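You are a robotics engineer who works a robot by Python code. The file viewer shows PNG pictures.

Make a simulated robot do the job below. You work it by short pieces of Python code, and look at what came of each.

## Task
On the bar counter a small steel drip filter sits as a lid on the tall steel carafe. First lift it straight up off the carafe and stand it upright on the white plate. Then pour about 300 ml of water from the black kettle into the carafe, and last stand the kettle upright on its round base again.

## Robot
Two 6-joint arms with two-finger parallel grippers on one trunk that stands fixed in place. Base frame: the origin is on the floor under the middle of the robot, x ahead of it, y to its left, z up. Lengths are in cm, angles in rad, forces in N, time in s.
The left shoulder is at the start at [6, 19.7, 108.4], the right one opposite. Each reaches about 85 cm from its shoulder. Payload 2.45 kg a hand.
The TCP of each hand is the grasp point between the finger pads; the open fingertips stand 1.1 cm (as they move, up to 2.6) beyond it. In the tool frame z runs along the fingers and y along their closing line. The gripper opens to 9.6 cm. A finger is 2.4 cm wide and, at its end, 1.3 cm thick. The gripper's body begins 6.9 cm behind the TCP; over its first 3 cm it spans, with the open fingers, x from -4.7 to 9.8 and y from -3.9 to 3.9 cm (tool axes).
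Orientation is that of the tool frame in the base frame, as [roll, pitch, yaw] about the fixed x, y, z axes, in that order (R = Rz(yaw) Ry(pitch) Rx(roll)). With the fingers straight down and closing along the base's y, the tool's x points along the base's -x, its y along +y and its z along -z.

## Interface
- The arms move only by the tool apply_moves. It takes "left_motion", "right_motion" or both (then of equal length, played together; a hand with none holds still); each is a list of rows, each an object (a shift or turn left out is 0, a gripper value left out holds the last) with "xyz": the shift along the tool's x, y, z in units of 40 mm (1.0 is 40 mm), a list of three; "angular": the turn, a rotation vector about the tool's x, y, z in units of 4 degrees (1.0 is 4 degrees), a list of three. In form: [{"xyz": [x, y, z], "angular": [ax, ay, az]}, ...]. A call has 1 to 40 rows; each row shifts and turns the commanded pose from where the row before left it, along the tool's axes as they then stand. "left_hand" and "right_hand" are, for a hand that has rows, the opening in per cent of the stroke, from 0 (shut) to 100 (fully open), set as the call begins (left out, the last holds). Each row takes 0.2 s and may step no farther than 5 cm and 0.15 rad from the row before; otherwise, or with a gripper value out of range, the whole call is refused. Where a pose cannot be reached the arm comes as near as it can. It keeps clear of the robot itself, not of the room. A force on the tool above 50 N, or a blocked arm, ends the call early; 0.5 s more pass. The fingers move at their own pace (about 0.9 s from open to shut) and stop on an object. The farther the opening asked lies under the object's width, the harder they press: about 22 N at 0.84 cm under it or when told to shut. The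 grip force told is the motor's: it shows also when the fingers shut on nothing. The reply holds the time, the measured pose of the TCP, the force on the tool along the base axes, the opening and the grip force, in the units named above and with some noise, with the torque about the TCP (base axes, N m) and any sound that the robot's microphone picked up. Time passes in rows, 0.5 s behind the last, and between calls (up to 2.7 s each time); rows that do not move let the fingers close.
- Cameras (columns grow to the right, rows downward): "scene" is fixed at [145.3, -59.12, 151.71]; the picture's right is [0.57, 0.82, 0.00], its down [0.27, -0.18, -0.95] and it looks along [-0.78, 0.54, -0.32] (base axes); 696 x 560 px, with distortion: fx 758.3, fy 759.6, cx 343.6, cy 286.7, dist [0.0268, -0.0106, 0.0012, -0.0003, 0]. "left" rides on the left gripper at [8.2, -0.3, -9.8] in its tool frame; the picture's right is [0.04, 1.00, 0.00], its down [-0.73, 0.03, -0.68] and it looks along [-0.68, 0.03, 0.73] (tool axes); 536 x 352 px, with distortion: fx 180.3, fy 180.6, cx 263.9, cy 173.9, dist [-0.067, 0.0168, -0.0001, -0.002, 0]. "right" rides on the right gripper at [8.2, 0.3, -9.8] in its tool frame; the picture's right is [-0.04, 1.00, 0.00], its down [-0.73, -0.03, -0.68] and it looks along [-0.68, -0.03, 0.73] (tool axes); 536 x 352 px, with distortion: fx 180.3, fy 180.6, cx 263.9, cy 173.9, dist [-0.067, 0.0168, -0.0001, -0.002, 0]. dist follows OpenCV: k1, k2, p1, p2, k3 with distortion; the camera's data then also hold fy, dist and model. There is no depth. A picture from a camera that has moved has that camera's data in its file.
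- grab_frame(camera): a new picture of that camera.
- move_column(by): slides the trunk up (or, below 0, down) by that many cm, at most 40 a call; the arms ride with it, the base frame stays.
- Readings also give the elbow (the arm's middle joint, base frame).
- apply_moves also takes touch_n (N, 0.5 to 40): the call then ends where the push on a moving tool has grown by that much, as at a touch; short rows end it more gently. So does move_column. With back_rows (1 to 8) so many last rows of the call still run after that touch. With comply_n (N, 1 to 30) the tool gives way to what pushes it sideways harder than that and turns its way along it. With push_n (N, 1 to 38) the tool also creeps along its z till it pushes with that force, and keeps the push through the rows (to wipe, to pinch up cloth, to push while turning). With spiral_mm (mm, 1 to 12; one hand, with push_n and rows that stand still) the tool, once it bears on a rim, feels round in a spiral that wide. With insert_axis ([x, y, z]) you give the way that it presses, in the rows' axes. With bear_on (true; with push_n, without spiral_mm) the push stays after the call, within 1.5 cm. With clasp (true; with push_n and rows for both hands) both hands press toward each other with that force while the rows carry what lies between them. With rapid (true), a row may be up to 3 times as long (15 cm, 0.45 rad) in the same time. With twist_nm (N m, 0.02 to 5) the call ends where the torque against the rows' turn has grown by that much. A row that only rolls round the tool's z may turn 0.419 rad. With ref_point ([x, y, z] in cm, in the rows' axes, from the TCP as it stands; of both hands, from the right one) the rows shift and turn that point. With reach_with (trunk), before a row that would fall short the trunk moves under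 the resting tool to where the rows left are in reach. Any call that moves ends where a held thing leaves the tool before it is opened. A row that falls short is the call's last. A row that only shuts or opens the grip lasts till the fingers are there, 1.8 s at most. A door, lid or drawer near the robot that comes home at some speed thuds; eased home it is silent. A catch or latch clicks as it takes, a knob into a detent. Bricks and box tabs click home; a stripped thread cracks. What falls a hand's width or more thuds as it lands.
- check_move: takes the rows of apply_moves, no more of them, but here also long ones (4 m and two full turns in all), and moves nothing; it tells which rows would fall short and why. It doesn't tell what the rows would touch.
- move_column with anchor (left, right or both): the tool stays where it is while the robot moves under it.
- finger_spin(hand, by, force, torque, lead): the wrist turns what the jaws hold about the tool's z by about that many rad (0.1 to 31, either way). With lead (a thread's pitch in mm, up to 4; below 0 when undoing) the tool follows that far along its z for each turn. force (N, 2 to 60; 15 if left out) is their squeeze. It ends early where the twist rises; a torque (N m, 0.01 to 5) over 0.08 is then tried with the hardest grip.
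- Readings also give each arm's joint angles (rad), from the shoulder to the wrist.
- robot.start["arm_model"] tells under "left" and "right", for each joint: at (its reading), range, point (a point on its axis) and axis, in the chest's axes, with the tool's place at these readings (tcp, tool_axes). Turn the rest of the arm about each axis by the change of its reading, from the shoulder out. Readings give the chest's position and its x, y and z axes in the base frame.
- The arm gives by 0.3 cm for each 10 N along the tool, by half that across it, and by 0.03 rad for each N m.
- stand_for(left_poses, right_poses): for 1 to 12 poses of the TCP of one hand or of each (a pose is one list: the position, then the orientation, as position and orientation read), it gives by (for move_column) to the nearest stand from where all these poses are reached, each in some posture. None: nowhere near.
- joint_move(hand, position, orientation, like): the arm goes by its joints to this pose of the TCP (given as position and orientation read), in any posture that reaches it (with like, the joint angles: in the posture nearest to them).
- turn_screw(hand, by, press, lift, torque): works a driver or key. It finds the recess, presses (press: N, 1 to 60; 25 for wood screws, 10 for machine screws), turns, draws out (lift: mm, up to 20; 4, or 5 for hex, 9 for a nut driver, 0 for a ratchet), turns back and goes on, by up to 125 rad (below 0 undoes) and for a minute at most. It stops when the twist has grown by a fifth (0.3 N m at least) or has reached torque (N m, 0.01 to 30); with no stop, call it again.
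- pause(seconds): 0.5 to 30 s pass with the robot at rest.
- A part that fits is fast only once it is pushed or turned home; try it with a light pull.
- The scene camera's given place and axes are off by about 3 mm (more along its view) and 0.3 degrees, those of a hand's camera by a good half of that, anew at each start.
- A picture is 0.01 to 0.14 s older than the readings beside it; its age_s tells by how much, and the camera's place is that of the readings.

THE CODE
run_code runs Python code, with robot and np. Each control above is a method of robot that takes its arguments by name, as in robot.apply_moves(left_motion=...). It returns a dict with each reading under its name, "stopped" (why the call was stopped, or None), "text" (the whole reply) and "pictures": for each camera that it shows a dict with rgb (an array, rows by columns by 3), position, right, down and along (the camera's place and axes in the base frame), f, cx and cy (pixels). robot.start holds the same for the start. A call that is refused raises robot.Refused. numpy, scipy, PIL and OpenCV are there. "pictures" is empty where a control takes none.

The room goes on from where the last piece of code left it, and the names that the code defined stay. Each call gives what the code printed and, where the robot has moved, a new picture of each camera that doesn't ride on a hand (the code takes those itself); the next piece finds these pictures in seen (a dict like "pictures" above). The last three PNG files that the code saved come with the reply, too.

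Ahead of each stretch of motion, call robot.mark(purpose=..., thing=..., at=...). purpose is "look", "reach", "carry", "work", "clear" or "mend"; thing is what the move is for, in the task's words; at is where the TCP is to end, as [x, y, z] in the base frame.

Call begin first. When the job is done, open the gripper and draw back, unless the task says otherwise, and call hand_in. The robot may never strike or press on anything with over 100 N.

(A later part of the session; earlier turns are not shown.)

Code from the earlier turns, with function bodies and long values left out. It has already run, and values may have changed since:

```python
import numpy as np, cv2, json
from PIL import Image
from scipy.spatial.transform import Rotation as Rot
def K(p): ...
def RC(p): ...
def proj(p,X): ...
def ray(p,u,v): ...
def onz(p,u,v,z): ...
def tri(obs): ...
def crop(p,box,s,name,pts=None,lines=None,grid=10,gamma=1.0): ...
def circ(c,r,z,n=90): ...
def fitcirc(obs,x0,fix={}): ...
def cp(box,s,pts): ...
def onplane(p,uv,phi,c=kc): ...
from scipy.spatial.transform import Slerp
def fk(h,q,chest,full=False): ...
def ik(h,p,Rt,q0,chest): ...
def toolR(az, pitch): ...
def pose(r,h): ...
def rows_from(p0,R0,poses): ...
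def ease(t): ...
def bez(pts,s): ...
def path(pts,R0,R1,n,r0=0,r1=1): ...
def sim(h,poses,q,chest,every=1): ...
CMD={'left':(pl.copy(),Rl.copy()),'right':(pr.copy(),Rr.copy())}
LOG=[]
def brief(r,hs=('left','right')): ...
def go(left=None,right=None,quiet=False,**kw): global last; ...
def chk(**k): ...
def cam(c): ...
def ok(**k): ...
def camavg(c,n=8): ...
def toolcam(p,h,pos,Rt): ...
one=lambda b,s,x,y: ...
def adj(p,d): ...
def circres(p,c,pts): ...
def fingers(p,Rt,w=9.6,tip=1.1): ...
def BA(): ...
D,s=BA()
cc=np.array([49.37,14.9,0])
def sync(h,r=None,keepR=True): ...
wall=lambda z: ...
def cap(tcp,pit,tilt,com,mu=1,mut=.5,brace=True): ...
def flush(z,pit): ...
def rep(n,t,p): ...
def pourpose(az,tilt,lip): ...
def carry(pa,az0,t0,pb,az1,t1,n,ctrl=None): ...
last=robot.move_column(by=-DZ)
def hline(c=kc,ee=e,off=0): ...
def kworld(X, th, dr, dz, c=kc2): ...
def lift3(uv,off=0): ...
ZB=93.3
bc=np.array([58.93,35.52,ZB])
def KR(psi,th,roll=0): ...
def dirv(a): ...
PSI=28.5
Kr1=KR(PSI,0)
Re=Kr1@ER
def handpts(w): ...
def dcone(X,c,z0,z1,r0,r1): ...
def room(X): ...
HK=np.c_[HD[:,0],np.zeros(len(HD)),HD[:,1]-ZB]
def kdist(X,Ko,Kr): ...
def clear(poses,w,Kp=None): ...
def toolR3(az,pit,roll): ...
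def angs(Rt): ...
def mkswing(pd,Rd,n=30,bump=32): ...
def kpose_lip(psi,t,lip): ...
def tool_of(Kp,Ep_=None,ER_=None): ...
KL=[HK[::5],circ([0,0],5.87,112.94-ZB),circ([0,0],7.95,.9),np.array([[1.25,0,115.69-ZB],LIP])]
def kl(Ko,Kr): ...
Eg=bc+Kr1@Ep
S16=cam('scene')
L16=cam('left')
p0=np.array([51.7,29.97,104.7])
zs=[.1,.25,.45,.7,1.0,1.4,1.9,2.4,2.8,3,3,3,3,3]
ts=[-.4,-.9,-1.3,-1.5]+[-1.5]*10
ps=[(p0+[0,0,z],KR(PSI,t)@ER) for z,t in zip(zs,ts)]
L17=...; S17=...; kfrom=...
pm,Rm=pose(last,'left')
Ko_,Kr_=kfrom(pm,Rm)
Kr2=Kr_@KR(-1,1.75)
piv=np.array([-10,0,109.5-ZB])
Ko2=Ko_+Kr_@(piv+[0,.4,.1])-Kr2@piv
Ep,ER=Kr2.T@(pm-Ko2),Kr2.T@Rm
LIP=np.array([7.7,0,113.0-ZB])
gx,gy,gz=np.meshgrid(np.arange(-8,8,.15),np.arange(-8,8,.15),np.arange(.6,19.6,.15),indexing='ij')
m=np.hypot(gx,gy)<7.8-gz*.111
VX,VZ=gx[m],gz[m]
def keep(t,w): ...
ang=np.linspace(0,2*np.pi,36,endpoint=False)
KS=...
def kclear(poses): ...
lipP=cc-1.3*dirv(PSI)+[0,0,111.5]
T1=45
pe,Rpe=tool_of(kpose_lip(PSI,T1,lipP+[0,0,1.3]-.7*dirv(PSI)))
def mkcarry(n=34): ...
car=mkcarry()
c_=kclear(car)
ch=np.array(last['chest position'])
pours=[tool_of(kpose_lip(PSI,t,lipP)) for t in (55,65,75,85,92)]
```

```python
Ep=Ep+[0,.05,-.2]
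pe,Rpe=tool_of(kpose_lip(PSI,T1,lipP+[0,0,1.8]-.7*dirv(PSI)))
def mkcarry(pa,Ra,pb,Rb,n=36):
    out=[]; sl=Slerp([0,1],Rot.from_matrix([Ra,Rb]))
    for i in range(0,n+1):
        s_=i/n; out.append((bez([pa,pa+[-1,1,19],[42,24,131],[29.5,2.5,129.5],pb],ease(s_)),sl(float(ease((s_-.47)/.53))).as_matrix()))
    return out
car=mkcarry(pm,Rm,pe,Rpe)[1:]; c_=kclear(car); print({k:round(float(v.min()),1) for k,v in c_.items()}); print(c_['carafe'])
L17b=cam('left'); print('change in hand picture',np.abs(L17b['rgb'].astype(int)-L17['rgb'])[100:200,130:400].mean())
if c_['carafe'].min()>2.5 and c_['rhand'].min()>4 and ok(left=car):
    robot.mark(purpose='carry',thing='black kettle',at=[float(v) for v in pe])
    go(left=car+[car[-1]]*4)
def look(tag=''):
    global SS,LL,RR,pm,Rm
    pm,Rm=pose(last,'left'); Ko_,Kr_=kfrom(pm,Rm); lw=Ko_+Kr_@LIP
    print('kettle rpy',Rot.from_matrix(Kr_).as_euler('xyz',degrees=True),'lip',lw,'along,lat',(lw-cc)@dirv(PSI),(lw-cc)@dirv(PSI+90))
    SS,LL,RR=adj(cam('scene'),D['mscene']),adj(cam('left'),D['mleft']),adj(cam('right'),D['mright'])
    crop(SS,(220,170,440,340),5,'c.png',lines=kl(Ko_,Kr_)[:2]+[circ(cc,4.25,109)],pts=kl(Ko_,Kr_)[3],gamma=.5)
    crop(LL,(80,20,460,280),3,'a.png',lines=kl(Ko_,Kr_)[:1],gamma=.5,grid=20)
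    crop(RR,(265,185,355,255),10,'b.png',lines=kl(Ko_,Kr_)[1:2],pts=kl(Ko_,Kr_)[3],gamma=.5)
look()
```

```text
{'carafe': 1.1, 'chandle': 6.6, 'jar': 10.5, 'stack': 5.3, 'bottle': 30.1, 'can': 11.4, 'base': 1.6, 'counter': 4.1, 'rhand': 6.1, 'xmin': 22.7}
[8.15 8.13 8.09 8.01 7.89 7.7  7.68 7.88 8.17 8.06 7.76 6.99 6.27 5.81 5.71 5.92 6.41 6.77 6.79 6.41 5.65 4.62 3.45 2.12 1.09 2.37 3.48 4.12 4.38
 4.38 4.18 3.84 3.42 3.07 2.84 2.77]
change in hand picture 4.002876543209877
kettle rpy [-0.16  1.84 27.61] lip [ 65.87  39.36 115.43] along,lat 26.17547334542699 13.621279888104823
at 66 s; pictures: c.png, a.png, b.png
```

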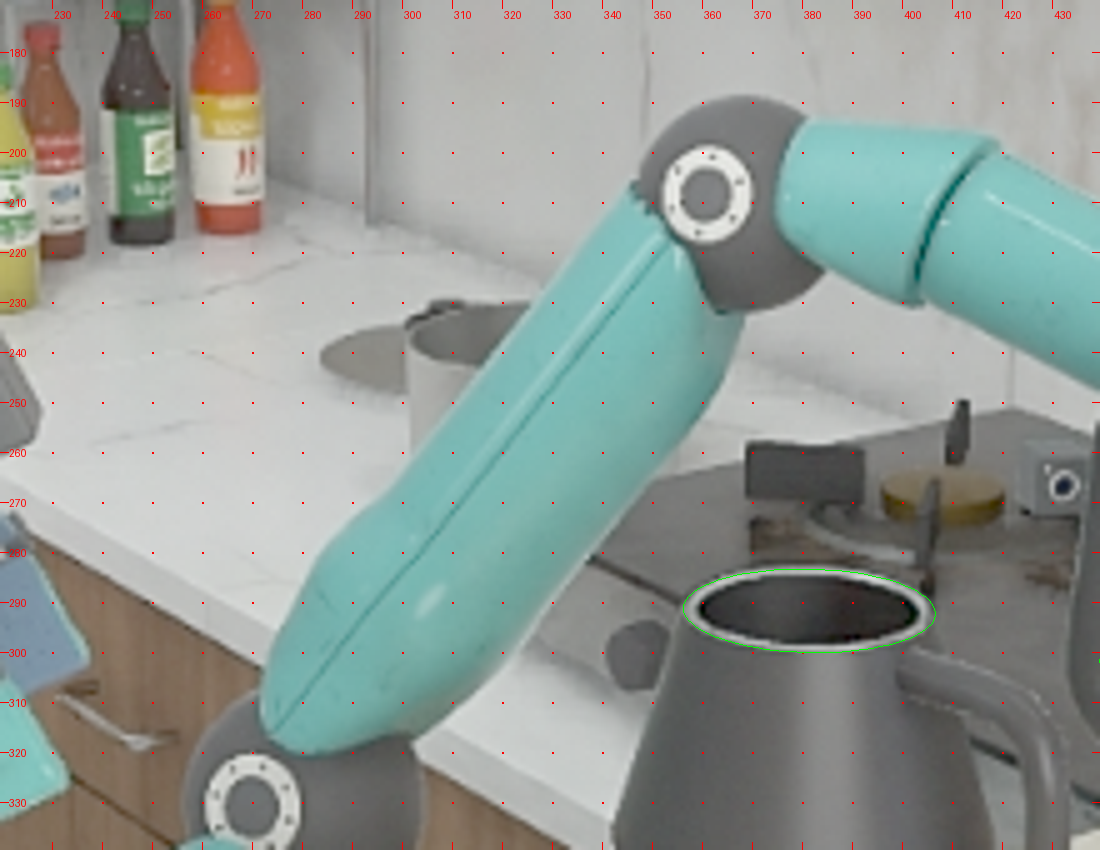

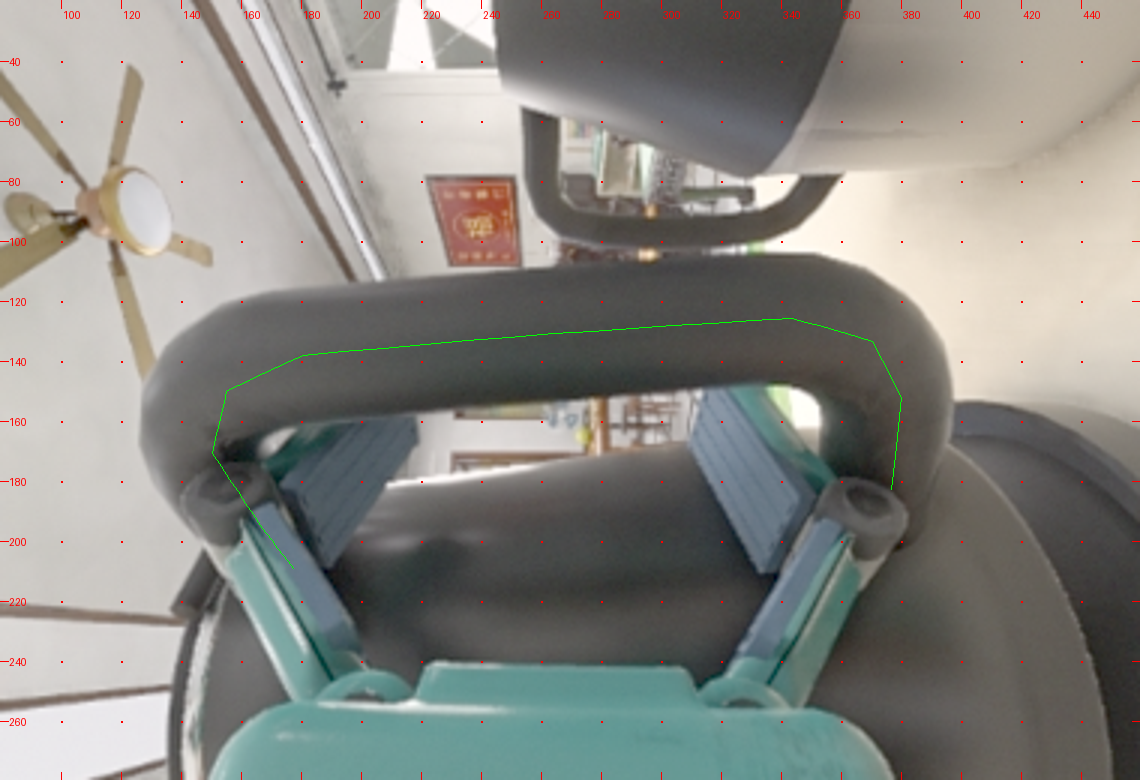

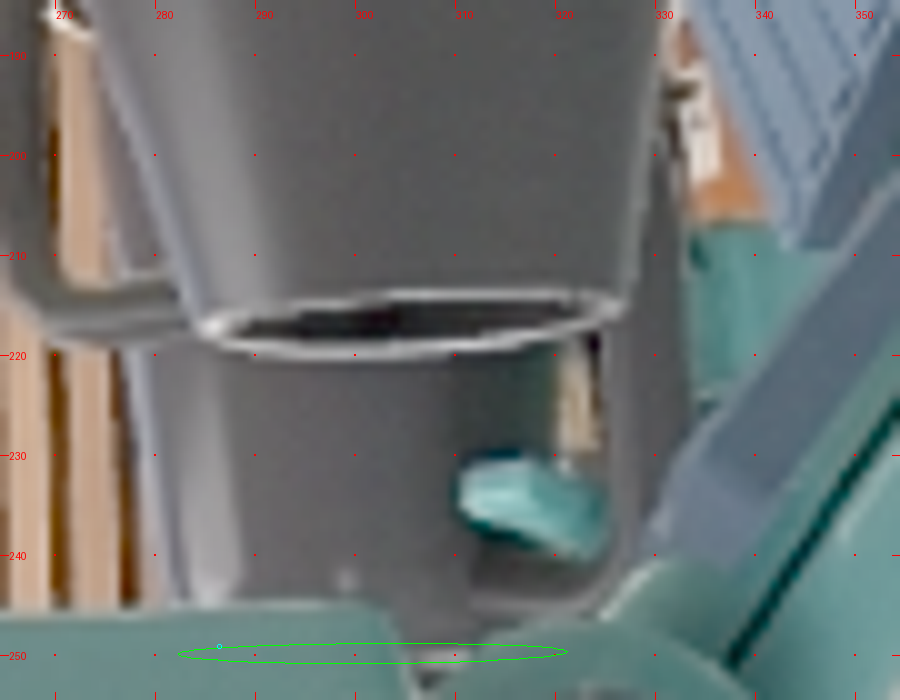

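```python
def mkcarry(pa,Ra,pb,Rb,n=36,back=8,t0=.5):
    out=[]; sl=Slerp([0,1],Rot.from_matrix([Ra,Rb])); c3=pb-back*dirv(PSI); c3[2]=130
    for i in range(0,n+1):
        s_=i/n; out.append((bez([pa,pa+[-1,1,19],[41,22,130],c3,pb],ease(s_)),sl(float(ease((s_-t0)/(1-t0)))).as_matrix()))
    return out
for back in (6,7,8,9,10):
    car=mkcarry(pm,Rm,pe,Rpe,back=back)[1:]; c_=kclear(mkcarry(pm,Rm,pe,Rpe,108,back=back)); print(back,{k:round(float(v.min()),1) for k,v in c_.items()})
    if c_['carafe'].min()>2.5: break
if c_['carafe'].min()>2.5 and c_['rhand'].min()>4 and ok(left=car):
    robot.mark(purpose='carry',thing='black kettle',at=[float(v) for v in pe])
    go(left=car+[car[-1]]*4)
    look()
```

```text
6 {'carafe': 1.9, 'chandle': 6.0, 'jar': 10.5, 'stack': 5.3, 'bottle': 30.1, 'can': 11.4, 'base': 1.5, 'counter': 3.9, 'rhand': 6.0, 'xmin': 22.7}
7 {'carafe': 2.1, 'chandle': 6.0, 'jar': 10.5, 'stack': 5.3, 'bottle': 30.1, 'can': 11.4, 'base': 1.5, 'counter': 3.9, 'rhand': 6.0, 'xmin': 22.6}
8 {'carafe': 2.4, 'chandle': 6.0, 'jar': 10.5, 'stack': 5.3, 'bottle': 30.1, 'can': 11.4, 'base': 1.5, 'counter': 3.9, 'rhand': 6.0, 'xmin': 22.6}
9 {'carafe': 2.7, 'chandle': 5.9, 'jar': 10.5, 'stack': 5.3, 'bottle': 30.1, 'can': 11.4, 'base': 1.5, 'counter': 3.9, 'rhand': 6.0, 'xmin': 22.4}
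every row is in reach
t 76.4 stopped None chest [0.06, -0.05, 86.26]
  left [32.45, 3.69, 118.31] [-1.582, -0.692, -2.622] F [-0.1, 0.8, -13.1] M [-0.39, 0.2, 0.0] w 8.88 0.1 q [-0.476, -0.447, 0.0, 2.154, 1.203, 0.565, 0.757]
  > left joints allow a turn about the tool's z of: [3.665, -2.269]
kettle rpy [-0.25 43.9  28.45] lip [ 47.31  13.75 112.97] along,lat -2.3557088393271655 -0.024075787581226565
at 76 s; pictures: scene, c.png, a.png, b.png
```

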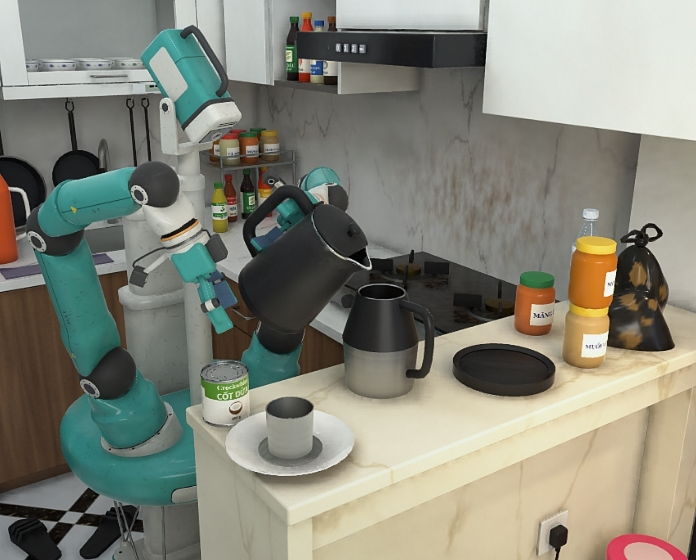

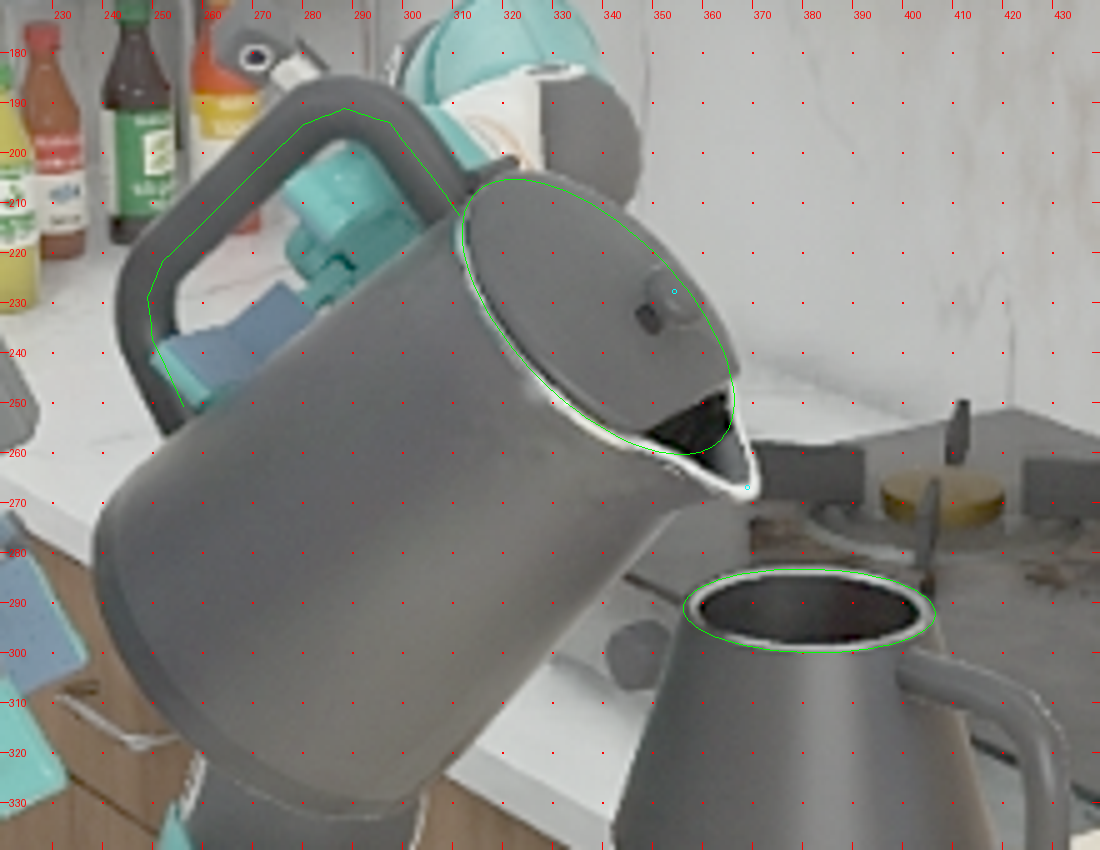

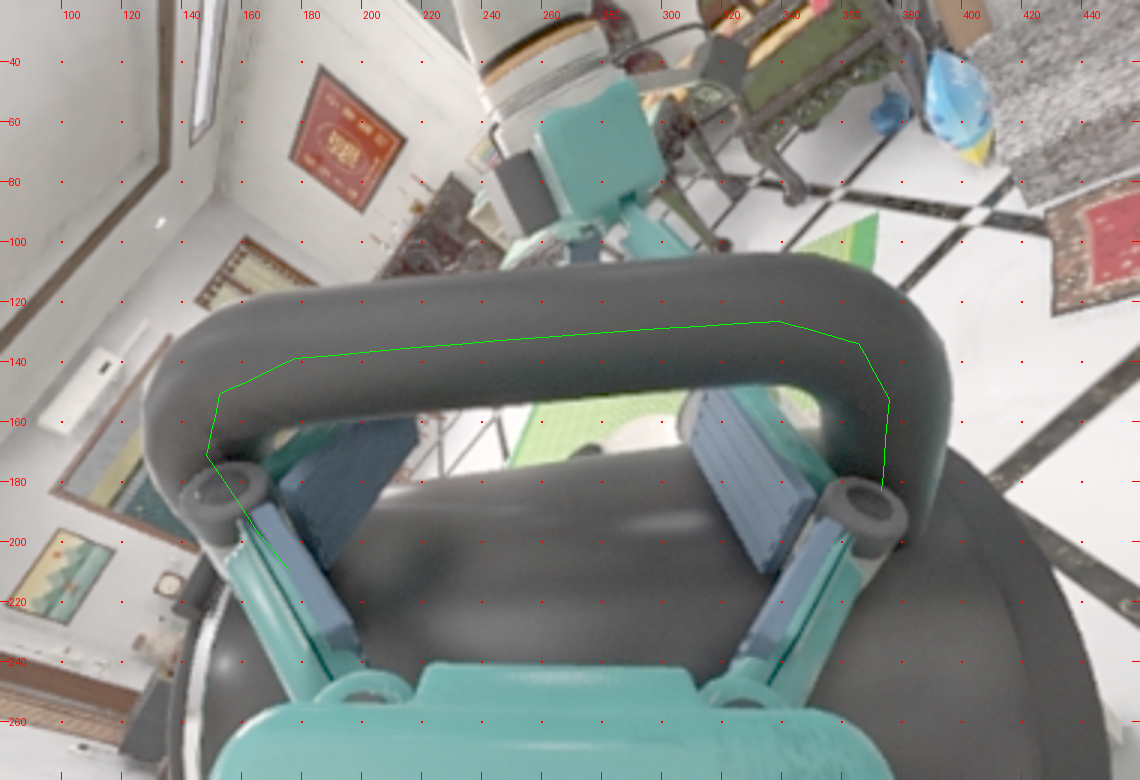

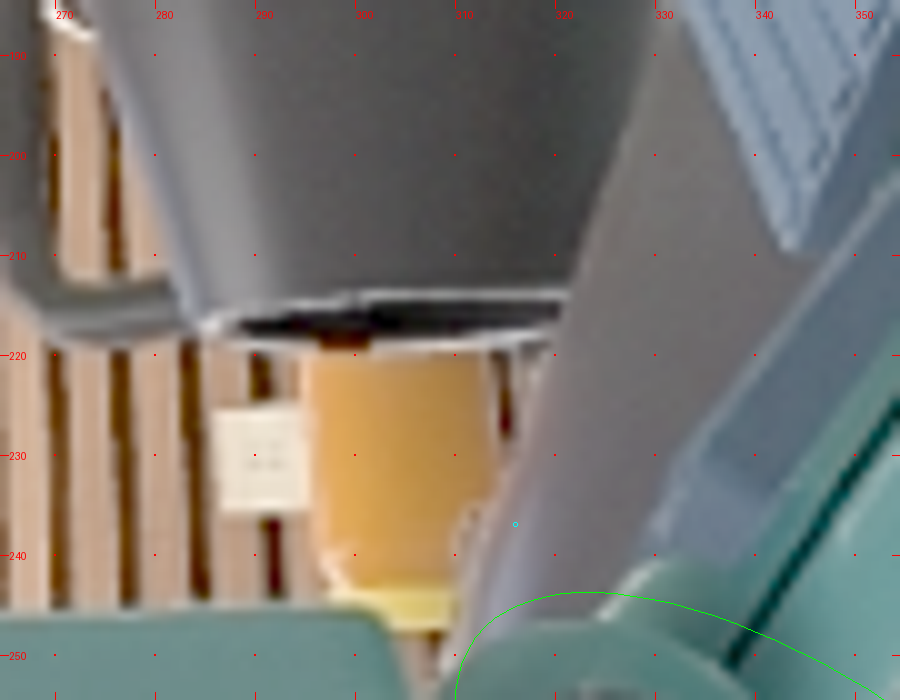

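```python
WL=[]
def weigh(sec=2):
    global last
    last=robot.pause(seconds=sec); LOG.append(last); p,Rt=pose(last,'left'); Ko_,Kr_=kfrom(p,Rt)
    t=Rot.from_matrix(Kr_).as_euler('xyz',degrees=True)[1]; M=np.array(last['left_moment']); lw=Ko_+Kr_@LIP
    WL.append((last['time'],t,last['left_ft_force'][2],sec))
    print('t %.1f tilt %.1f'%(last['time'],t),'F',last['left_ft_force'],'Mlat %.3f Mrad %.3f'%(M@dirv(PSI+90),M@dirv(PSI)),'w',last['left_grip_width'],'lip %.2f %.2f %.2f'%((lw-cc)@dirv(PSI),(lw-cc)@dirv(PSI+90),lw[2]),'| R',last['right_ft_force'],[l for l in last['text'].split('\n') if not l.startswith(('left','right','time','chest','trunk travel'))])
    return -last['left_ft_force'][2]
robot.mark(purpose='work',thing='black kettle',at=[float(v) for v in pm])
weigh(2); weigh(2)
```

```text
t 78.5 tilt 44.0 F [0.1, -0.3, -13.0] Mlat 0.338 Mrad -0.203 w 8.92 lip -2.36 -0.02 112.96 | R [-0.2, -0.2, 0.4] []
t 80.5 tilt 44.0 F [0.3, -0.1, -12.4] Mlat 0.316 Mrad -0.226 w 8.92 lip -2.36 -0.02 112.96 | R [0.3, 0.5, 0.2] []
at 81 s; pictures: scene
```

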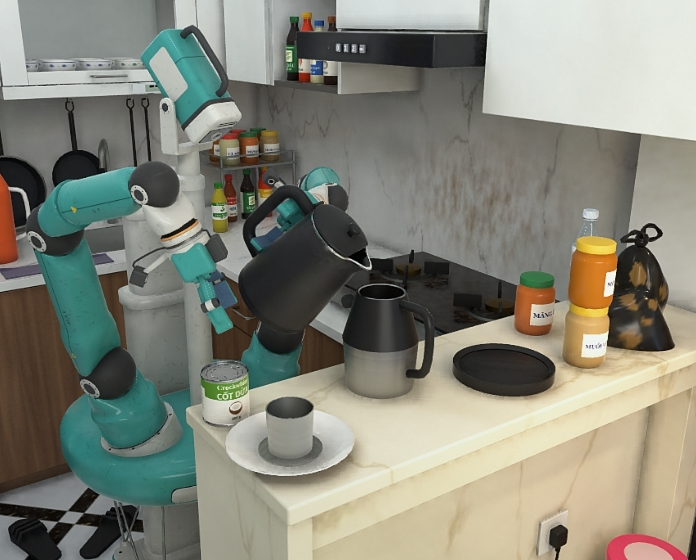

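```python
weigh(8); weigh(8); weigh(8)
print(np.std([r['right_ft_force'] for r in LOG[8:]],0),np.mean([r['right_ft_force'] for r in LOG[8:]],0))
print(np.array([r['right_ft_force'] for r in LOG[8:]]).T)
```

```text
t 90.6 tilt 44.0 F [0.2, -0.4, -11.9] Mlat 0.290 Mrad -0.241 w 8.92 lip -2.36 -0.02 112.96 | R [0.9, 0.2, 0.0] []
t 98.6 tilt 44.0 F [0.0, -0.4, -12.1] Mlat 0.357 Mrad -0.239 w 8.92 lip -2.37 -0.03 112.94 | R [0.9, 0.7, 0.4] []
t 106.6 tilt 44.0 F [-0.7, -0.2, -12.8] Mlat 0.328 Mrad -0.186 w 8.92 lip -2.37 -0.03 112.94 | R [-0.3, 0.6, 0.6] []
[0.5  0.4  0.43] [ 0.08  0.01 -0.06]
[[-0.2  0.8 -0.6  0.5 -0.1 -0.1 -0.5  0.4  0.3 -0.8  0.4  0.  -0.3 -0.2  0.3  0.9  0.9 -0.3]
 [ 0.  -0.4 -0.3 -0.7  0.1  0.2  0.   0.2  0.  -0.9  0.   0.2 -0.1 -0.2  0.5  0.2  0.7  0.6]
 [-0.8 -0.3 -0.3 -0.1  0.1  0.3 -0.3 -0.4 -0.3 -0.6 -0.6  0.8 -0.1  0.4  0.2  0.   0.4  0.6]]
at 107 s; pictures: scene
```

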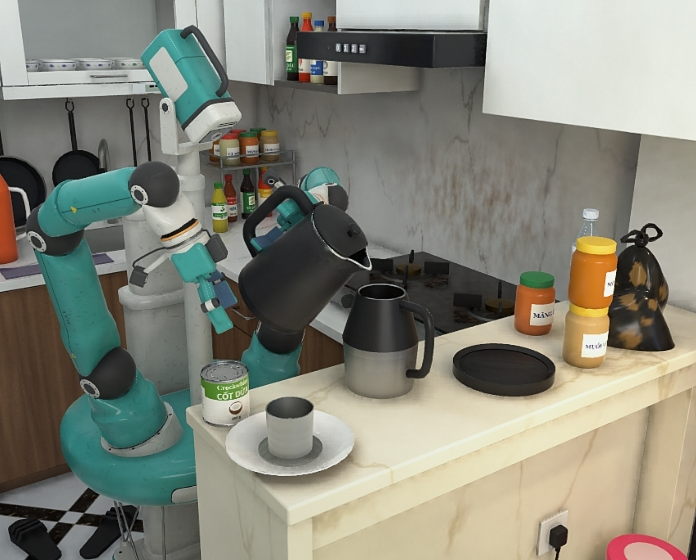

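```python
def weighn(n=20):
    global last
    F=[];M=[]
    for i in range(n):
        last=robot.pause(seconds=.5); F.append(last['left_ft_force']); M.append(last['left_moment'])
        ex=[l for l in last['text'].split('\n') if not l.startswith(('left','right','time','chest','trunk travel'))]
        if ex: print(i,ex)
    F=np.array(F);M=np.mean(M,0); p,Rt=pose(last,'left'); Ko_,Kr_=kfrom(p,Rt); t=Rot.from_matrix(Kr_).as_euler('xyz',degrees=True)[1]
    WL.append((last['time'],t,-F[:,2]))
    print('t %.1f tilt %.2f'%(last['time'],t),'F',F.mean(0),'sd',F.std(0),'Mlat %.3f Mrad %.3f'%(M@dirv(PSI+90),M@dirv(PSI)),'w',last['left_grip_width']); print(-F[:,2])
    return -F[:,2]
w0=weighn(30); print(np.corrcoef(w0[1:],w0[:-1])[0,1])
```

```text
t 124.4 tilt 43.96 F [ -0.12  -0.04 -12.42] sd [0.47 0.44 0.54] Mlat 0.342 Mrad -0.211 w 8.98
[12.9 12.6 13.1 11.5 12.9 13.4 12.8 12.3 12.  11.7 12.  12.  12.6 12.8 11.9 12.4 11.6 12.5 12.  12.9 12.1 11.7 12.6 12.1 12.9 13.2 13.3 12.9 12.
 11.8]
0.18936231845123974
at 124 s; pictures: scene
```

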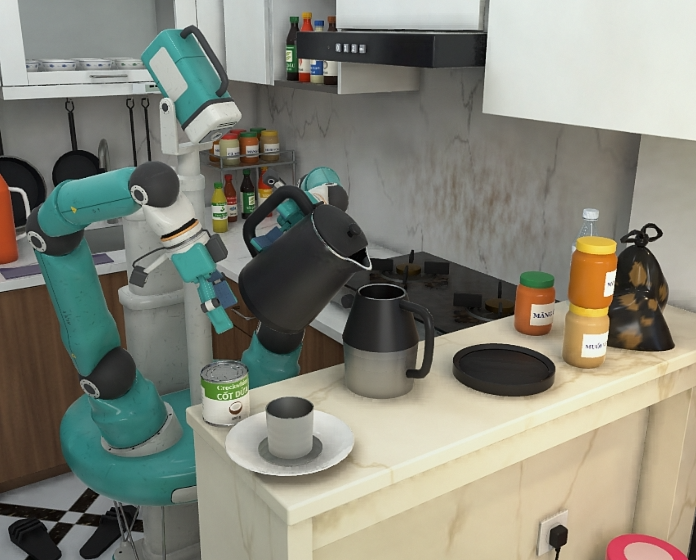

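```python
W0=np.mean(list(w0)+[13.1,13.0,12.4,11.9,12.1,12.8,11.8]); print(W0)
pm,Rm=pose(last,'left'); CMD['left']=(pm,Rm)
def tilt_to(t1,lip1,n,quiet=False):
    Ko_,Kr_=kfrom(*CMD['left']); r0,t0,ps0=Rot.from_matrix(Kr_).as_euler('xyz',degrees=True); l0=Ko_+Kr_@LIP; ps=[]
    for i in range(1,n+1):
        a=.5*ease(i/n)+.5*i/n; K_=KR(ps0+(PSI-ps0)*a,t0+(t1-t0)*a,r0*(1-a)); ps.append(tool_of((l0+(np.array(lip1)-l0)*a-K_@LIP,K_)))
    c_=kclear(ps); print('clear',round(c_['carafe'].min(),1),round(c_['rhand'].min(),1))
    if c_['carafe'].min()>1 and ok(left=ps):
        robot.mark(purpose='work',thing='black kettle',at=[float(v) for v in ps[-1][0]])
        go(left=ps,quiet=quiet)
Lc=cam('left'); dd=np.abs(Lc['rgb'].astype(int)-LL['rgb'])[100:200,130:400].mean(); print('change in hand picture',dd)
if dd<9: tilt_to(57,lipP+[0,0,.2],12)
look()
```

```text
12.421621621621622
change in hand picture 3.8690246913580246
clear 2.1 5.9
every row is in reach
t 129.4 stopped None chest [0.06, -0.05, 86.25]
  left [34.78, 4.92, 120.78] [-1.599, -0.918, -2.617] F [0.7, 0.4, -12.8] M [-0.24, -0.01, 0.04] w 8.98 0.0 q [-0.405, -0.38, 0.0, 2.005, 1.117, 0.674, 1.072]
  > left joints allow a turn about the tool's z of: [4.014, -1.92]
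kettle rpy [ 0.29 56.86 28.45] lip [ 48.24  14.13 111.58] along,lat -1.3596682757975864 -0.1344282895589648
at 129 s; pictures: scene, c.png, a.png, b.png
```

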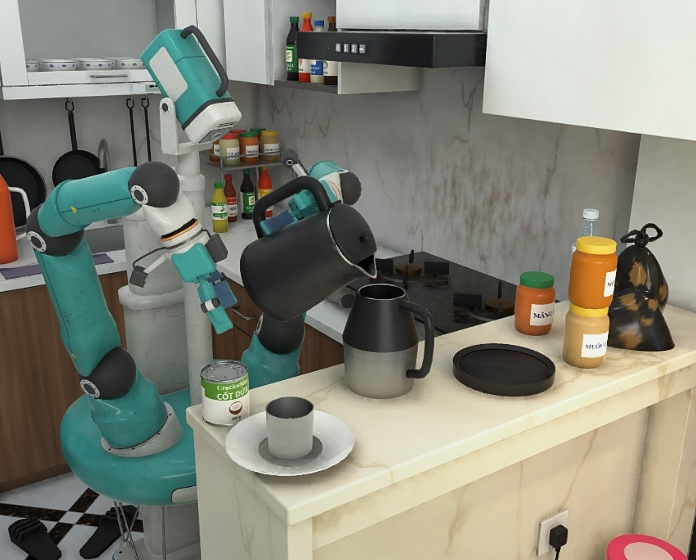

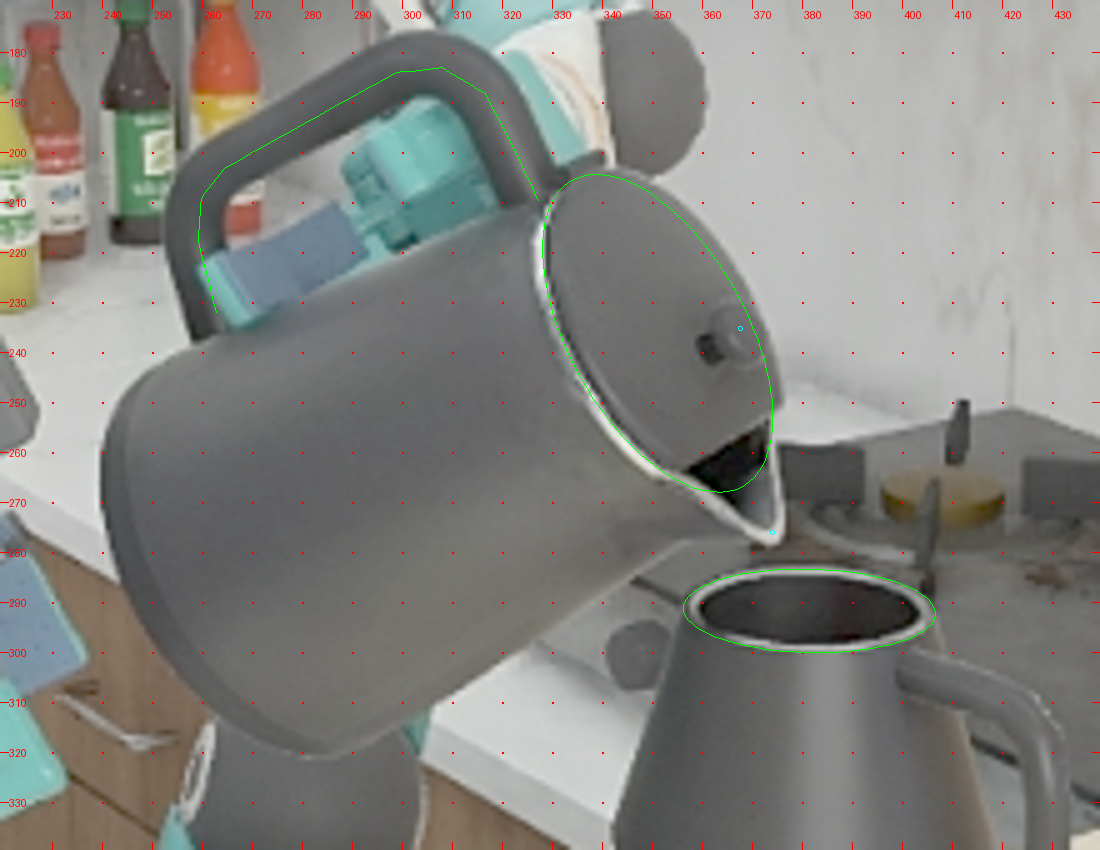

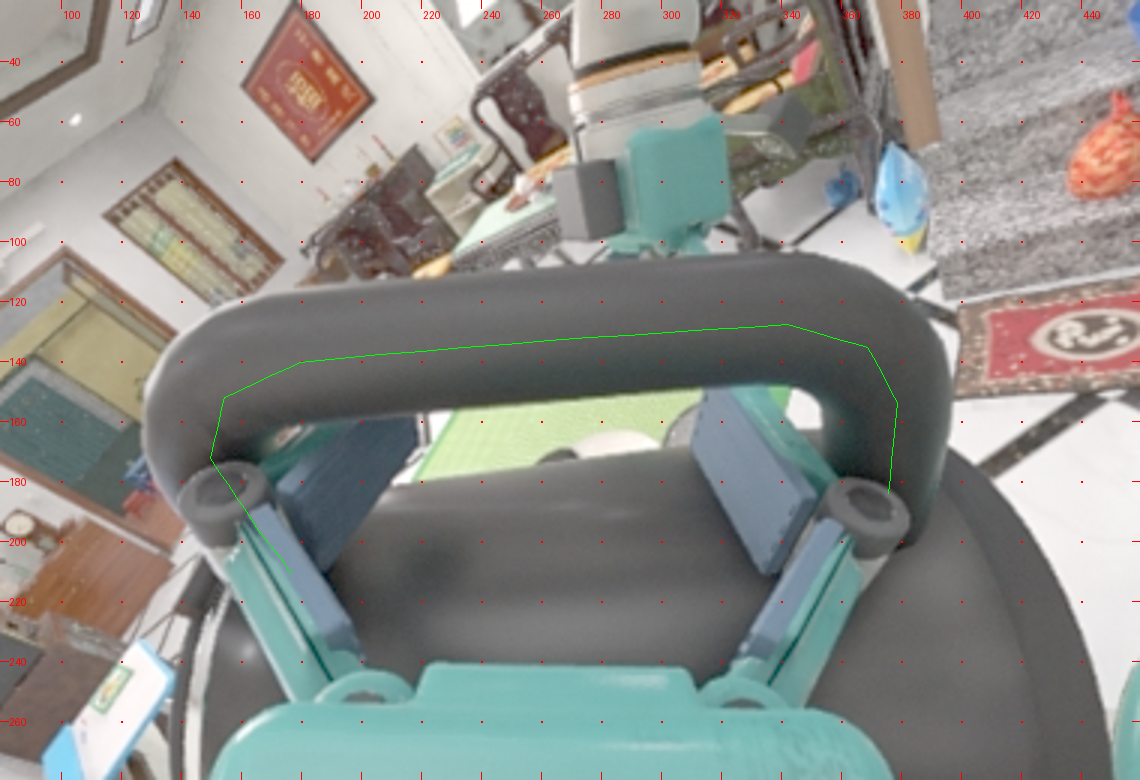

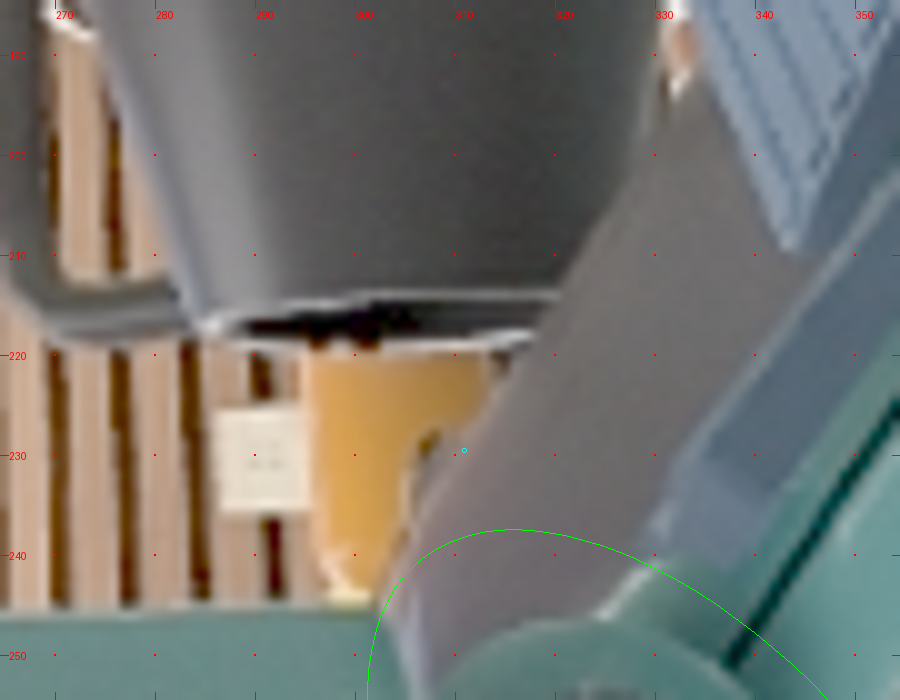

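```python
strip=[]
def snap(): 
    p=cam('scene'); a=(255*(p['rgb'][235:310,340:415]/255.)**.6).astype(np.uint8); strip.append(cv2.resize(a,None,fx=4,fy=4,interpolation=cv2.INTER_CUBIC))
def savestrip():
    s_=strip[-12:]; s_=s_+[np.zeros_like(s_[0])]*(-len(s_)%4); Image.fromarray(np.vstack([np.hstack(s_[i:i+4]) for i in range(0,len(s_),4)])).save('s.png')
lipQ=cc-1.15*dirv(PSI)+.1*dirv(PSI+90)+[0,0,111.4]
for T in (61,65,69,73):
    tilt_to(T,lipQ,7,quiet=True); snap()
    if last['stopped']: print(last['stopped']); break
    w=weighn(5); snap()
    if W0-w[1:].mean()>.5: break
look(); savestrip()
```

```text
clear 2.0 5.9
every row is in reach
t 135.8 tilt 60.59 F [ -0.02  -0.24 -12.44] sd [0.4  0.27 0.42] Mlat 0.030 Mrad -0.218 w 8.98
[12.6 12.4 13.1 11.8 12.3]
clear 2.0 6.1
every row is in reach
t 140.3 tilt 64.20 F [ -0.08   0.18 -12.36] sd [0.16 0.36 0.16] Mlat -0.035 Mrad -0.229 w 8.98
[12.1 12.4 12.3 12.6 12.4]
clear 2.3 6.2
every row is in reach
t 144.7 tilt 67.86 F [ -0.04  -0.12 -12.72] sd [0.31 0.43 0.24] Mlat -0.097 Mrad -0.228 w 8.98
[13.  12.6 13.  12.6 12.4]
clear 2.4 6.4
every row is in reach
t 149.0 tilt 72.06 F [  0.     0.32 -12.66] sd [0.42 0.63 0.21] Mlat -0.187 Mrad -0.226 w 8.98
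[12.9 12.9 12.4 12.5 12.6]
kettle rpy [ 0.19 72.06 28.37] lip [ 48.64  14.49 111.6 ] along,lat -0.8340689870456545 -0.011489480527761312
at 149 s; pictures: scene, a.png, b.png, s.png
```

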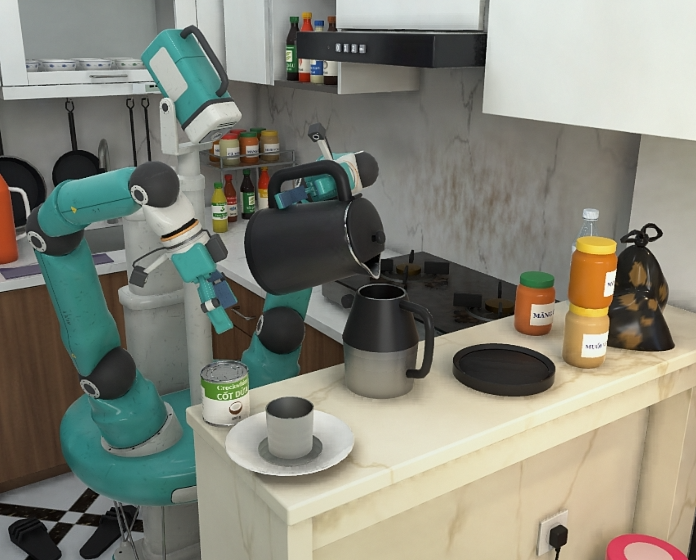

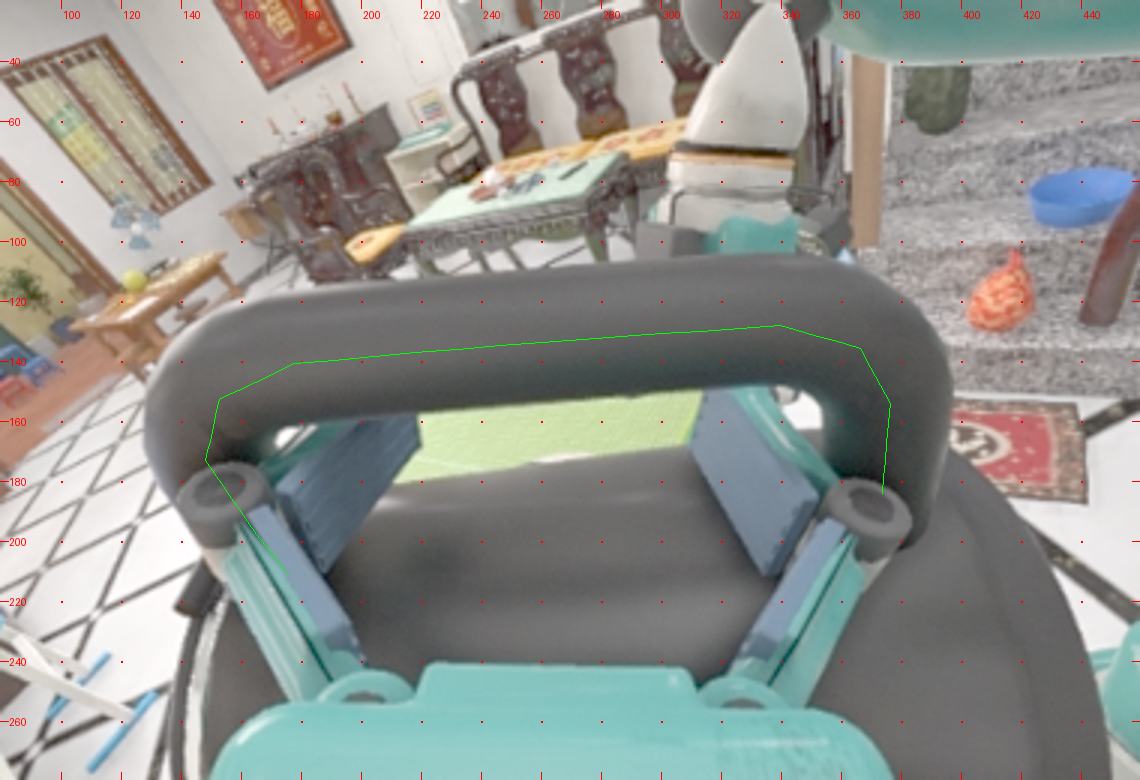

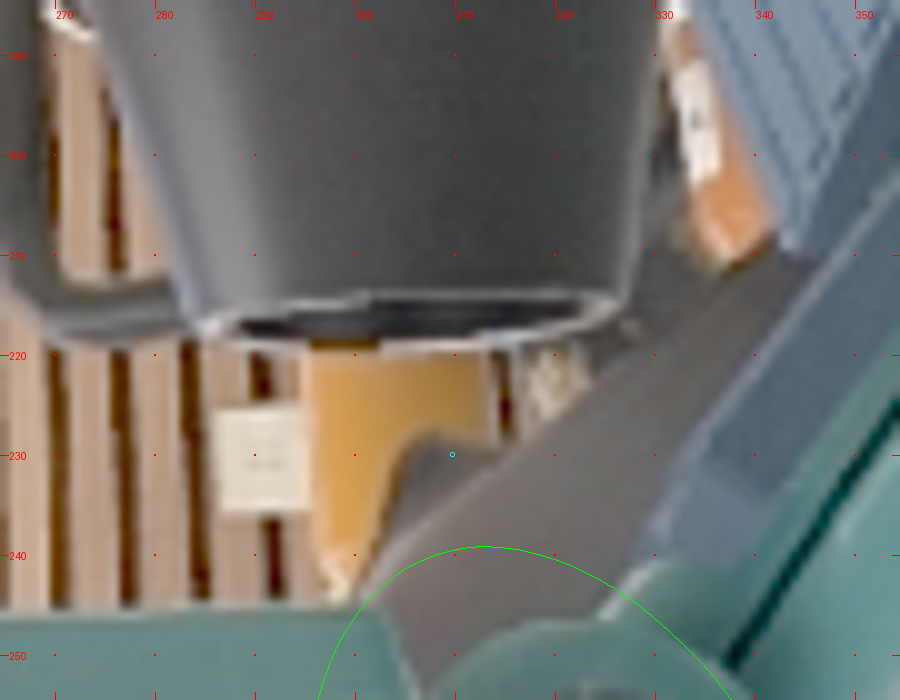

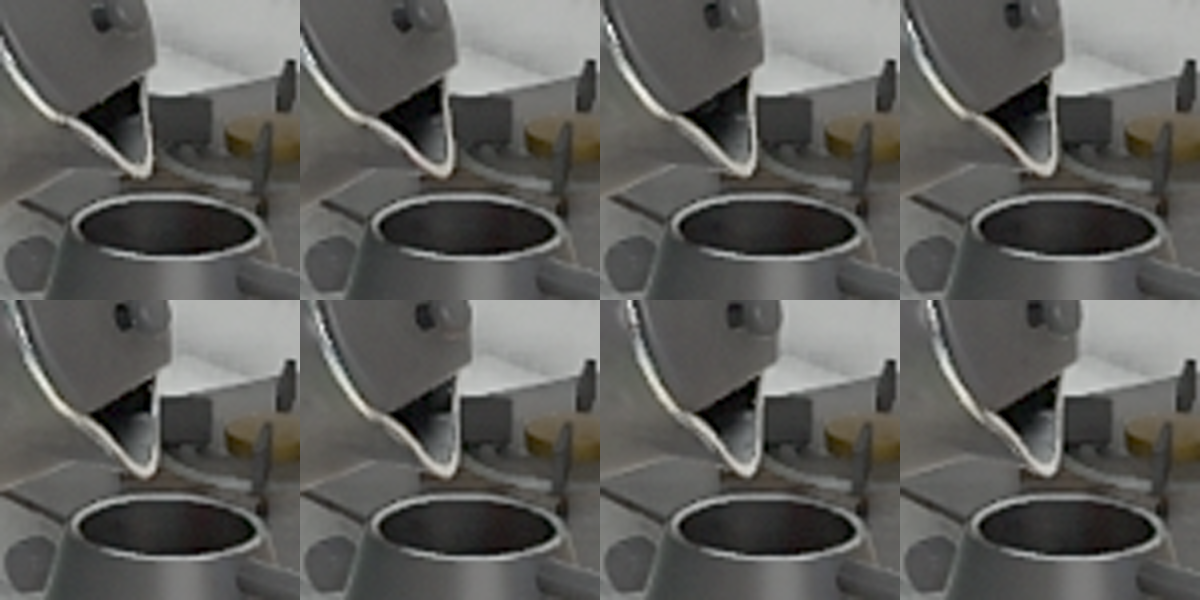

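```python
W0=np.mean(list(w0)+[13.1,13.0,12.4,11.9,12.1,12.8,11.8,12.8]+[x for a in WL[-4:] for x in a[2]]); print(W0)
CMD['left']=pose(last,'left')
lipQ=cc-1.4*dirv(PSI)+.4*dirv(PSI+90)+[0,0,111.1]
for T in (76,80):
    tilt_to(T,lipQ,7,quiet=True); snap()
    if last['stopped']: print(last['stopped']); break
    w=weighn(5); snap()
    if W0-w[1:].mean()>.5: break
look(); savestrip()
```

```text
12.470689655172414
clear 2.1 6.5
every row is in reach
t 153.4 tilt 76.01 F [ -0.04   0.12 -12.58] sd [0.37 0.41 0.2 ] Mlat -0.225 Mrad -0.213 w 8.98
[12.8 12.6 12.3 12.8 12.4]
clear 2.1 6.9
every row is in reach
t 157.8 tilt 79.61 F [  0.14   0.36 -11.92] sd [0.27 0.45 0.3 ] Mlat -0.279 Mrad -0.195 w 8.98
[12.1 12.3 11.9 11.4 11.9]
kettle rpy [-1.07 79.61 27.34] lip [ 48.13  14.35 111.25] along,lat -1.3494837774706736 0.10542282893990465
at 158 s; pictures: scene, a.png, b.png, s.png
```

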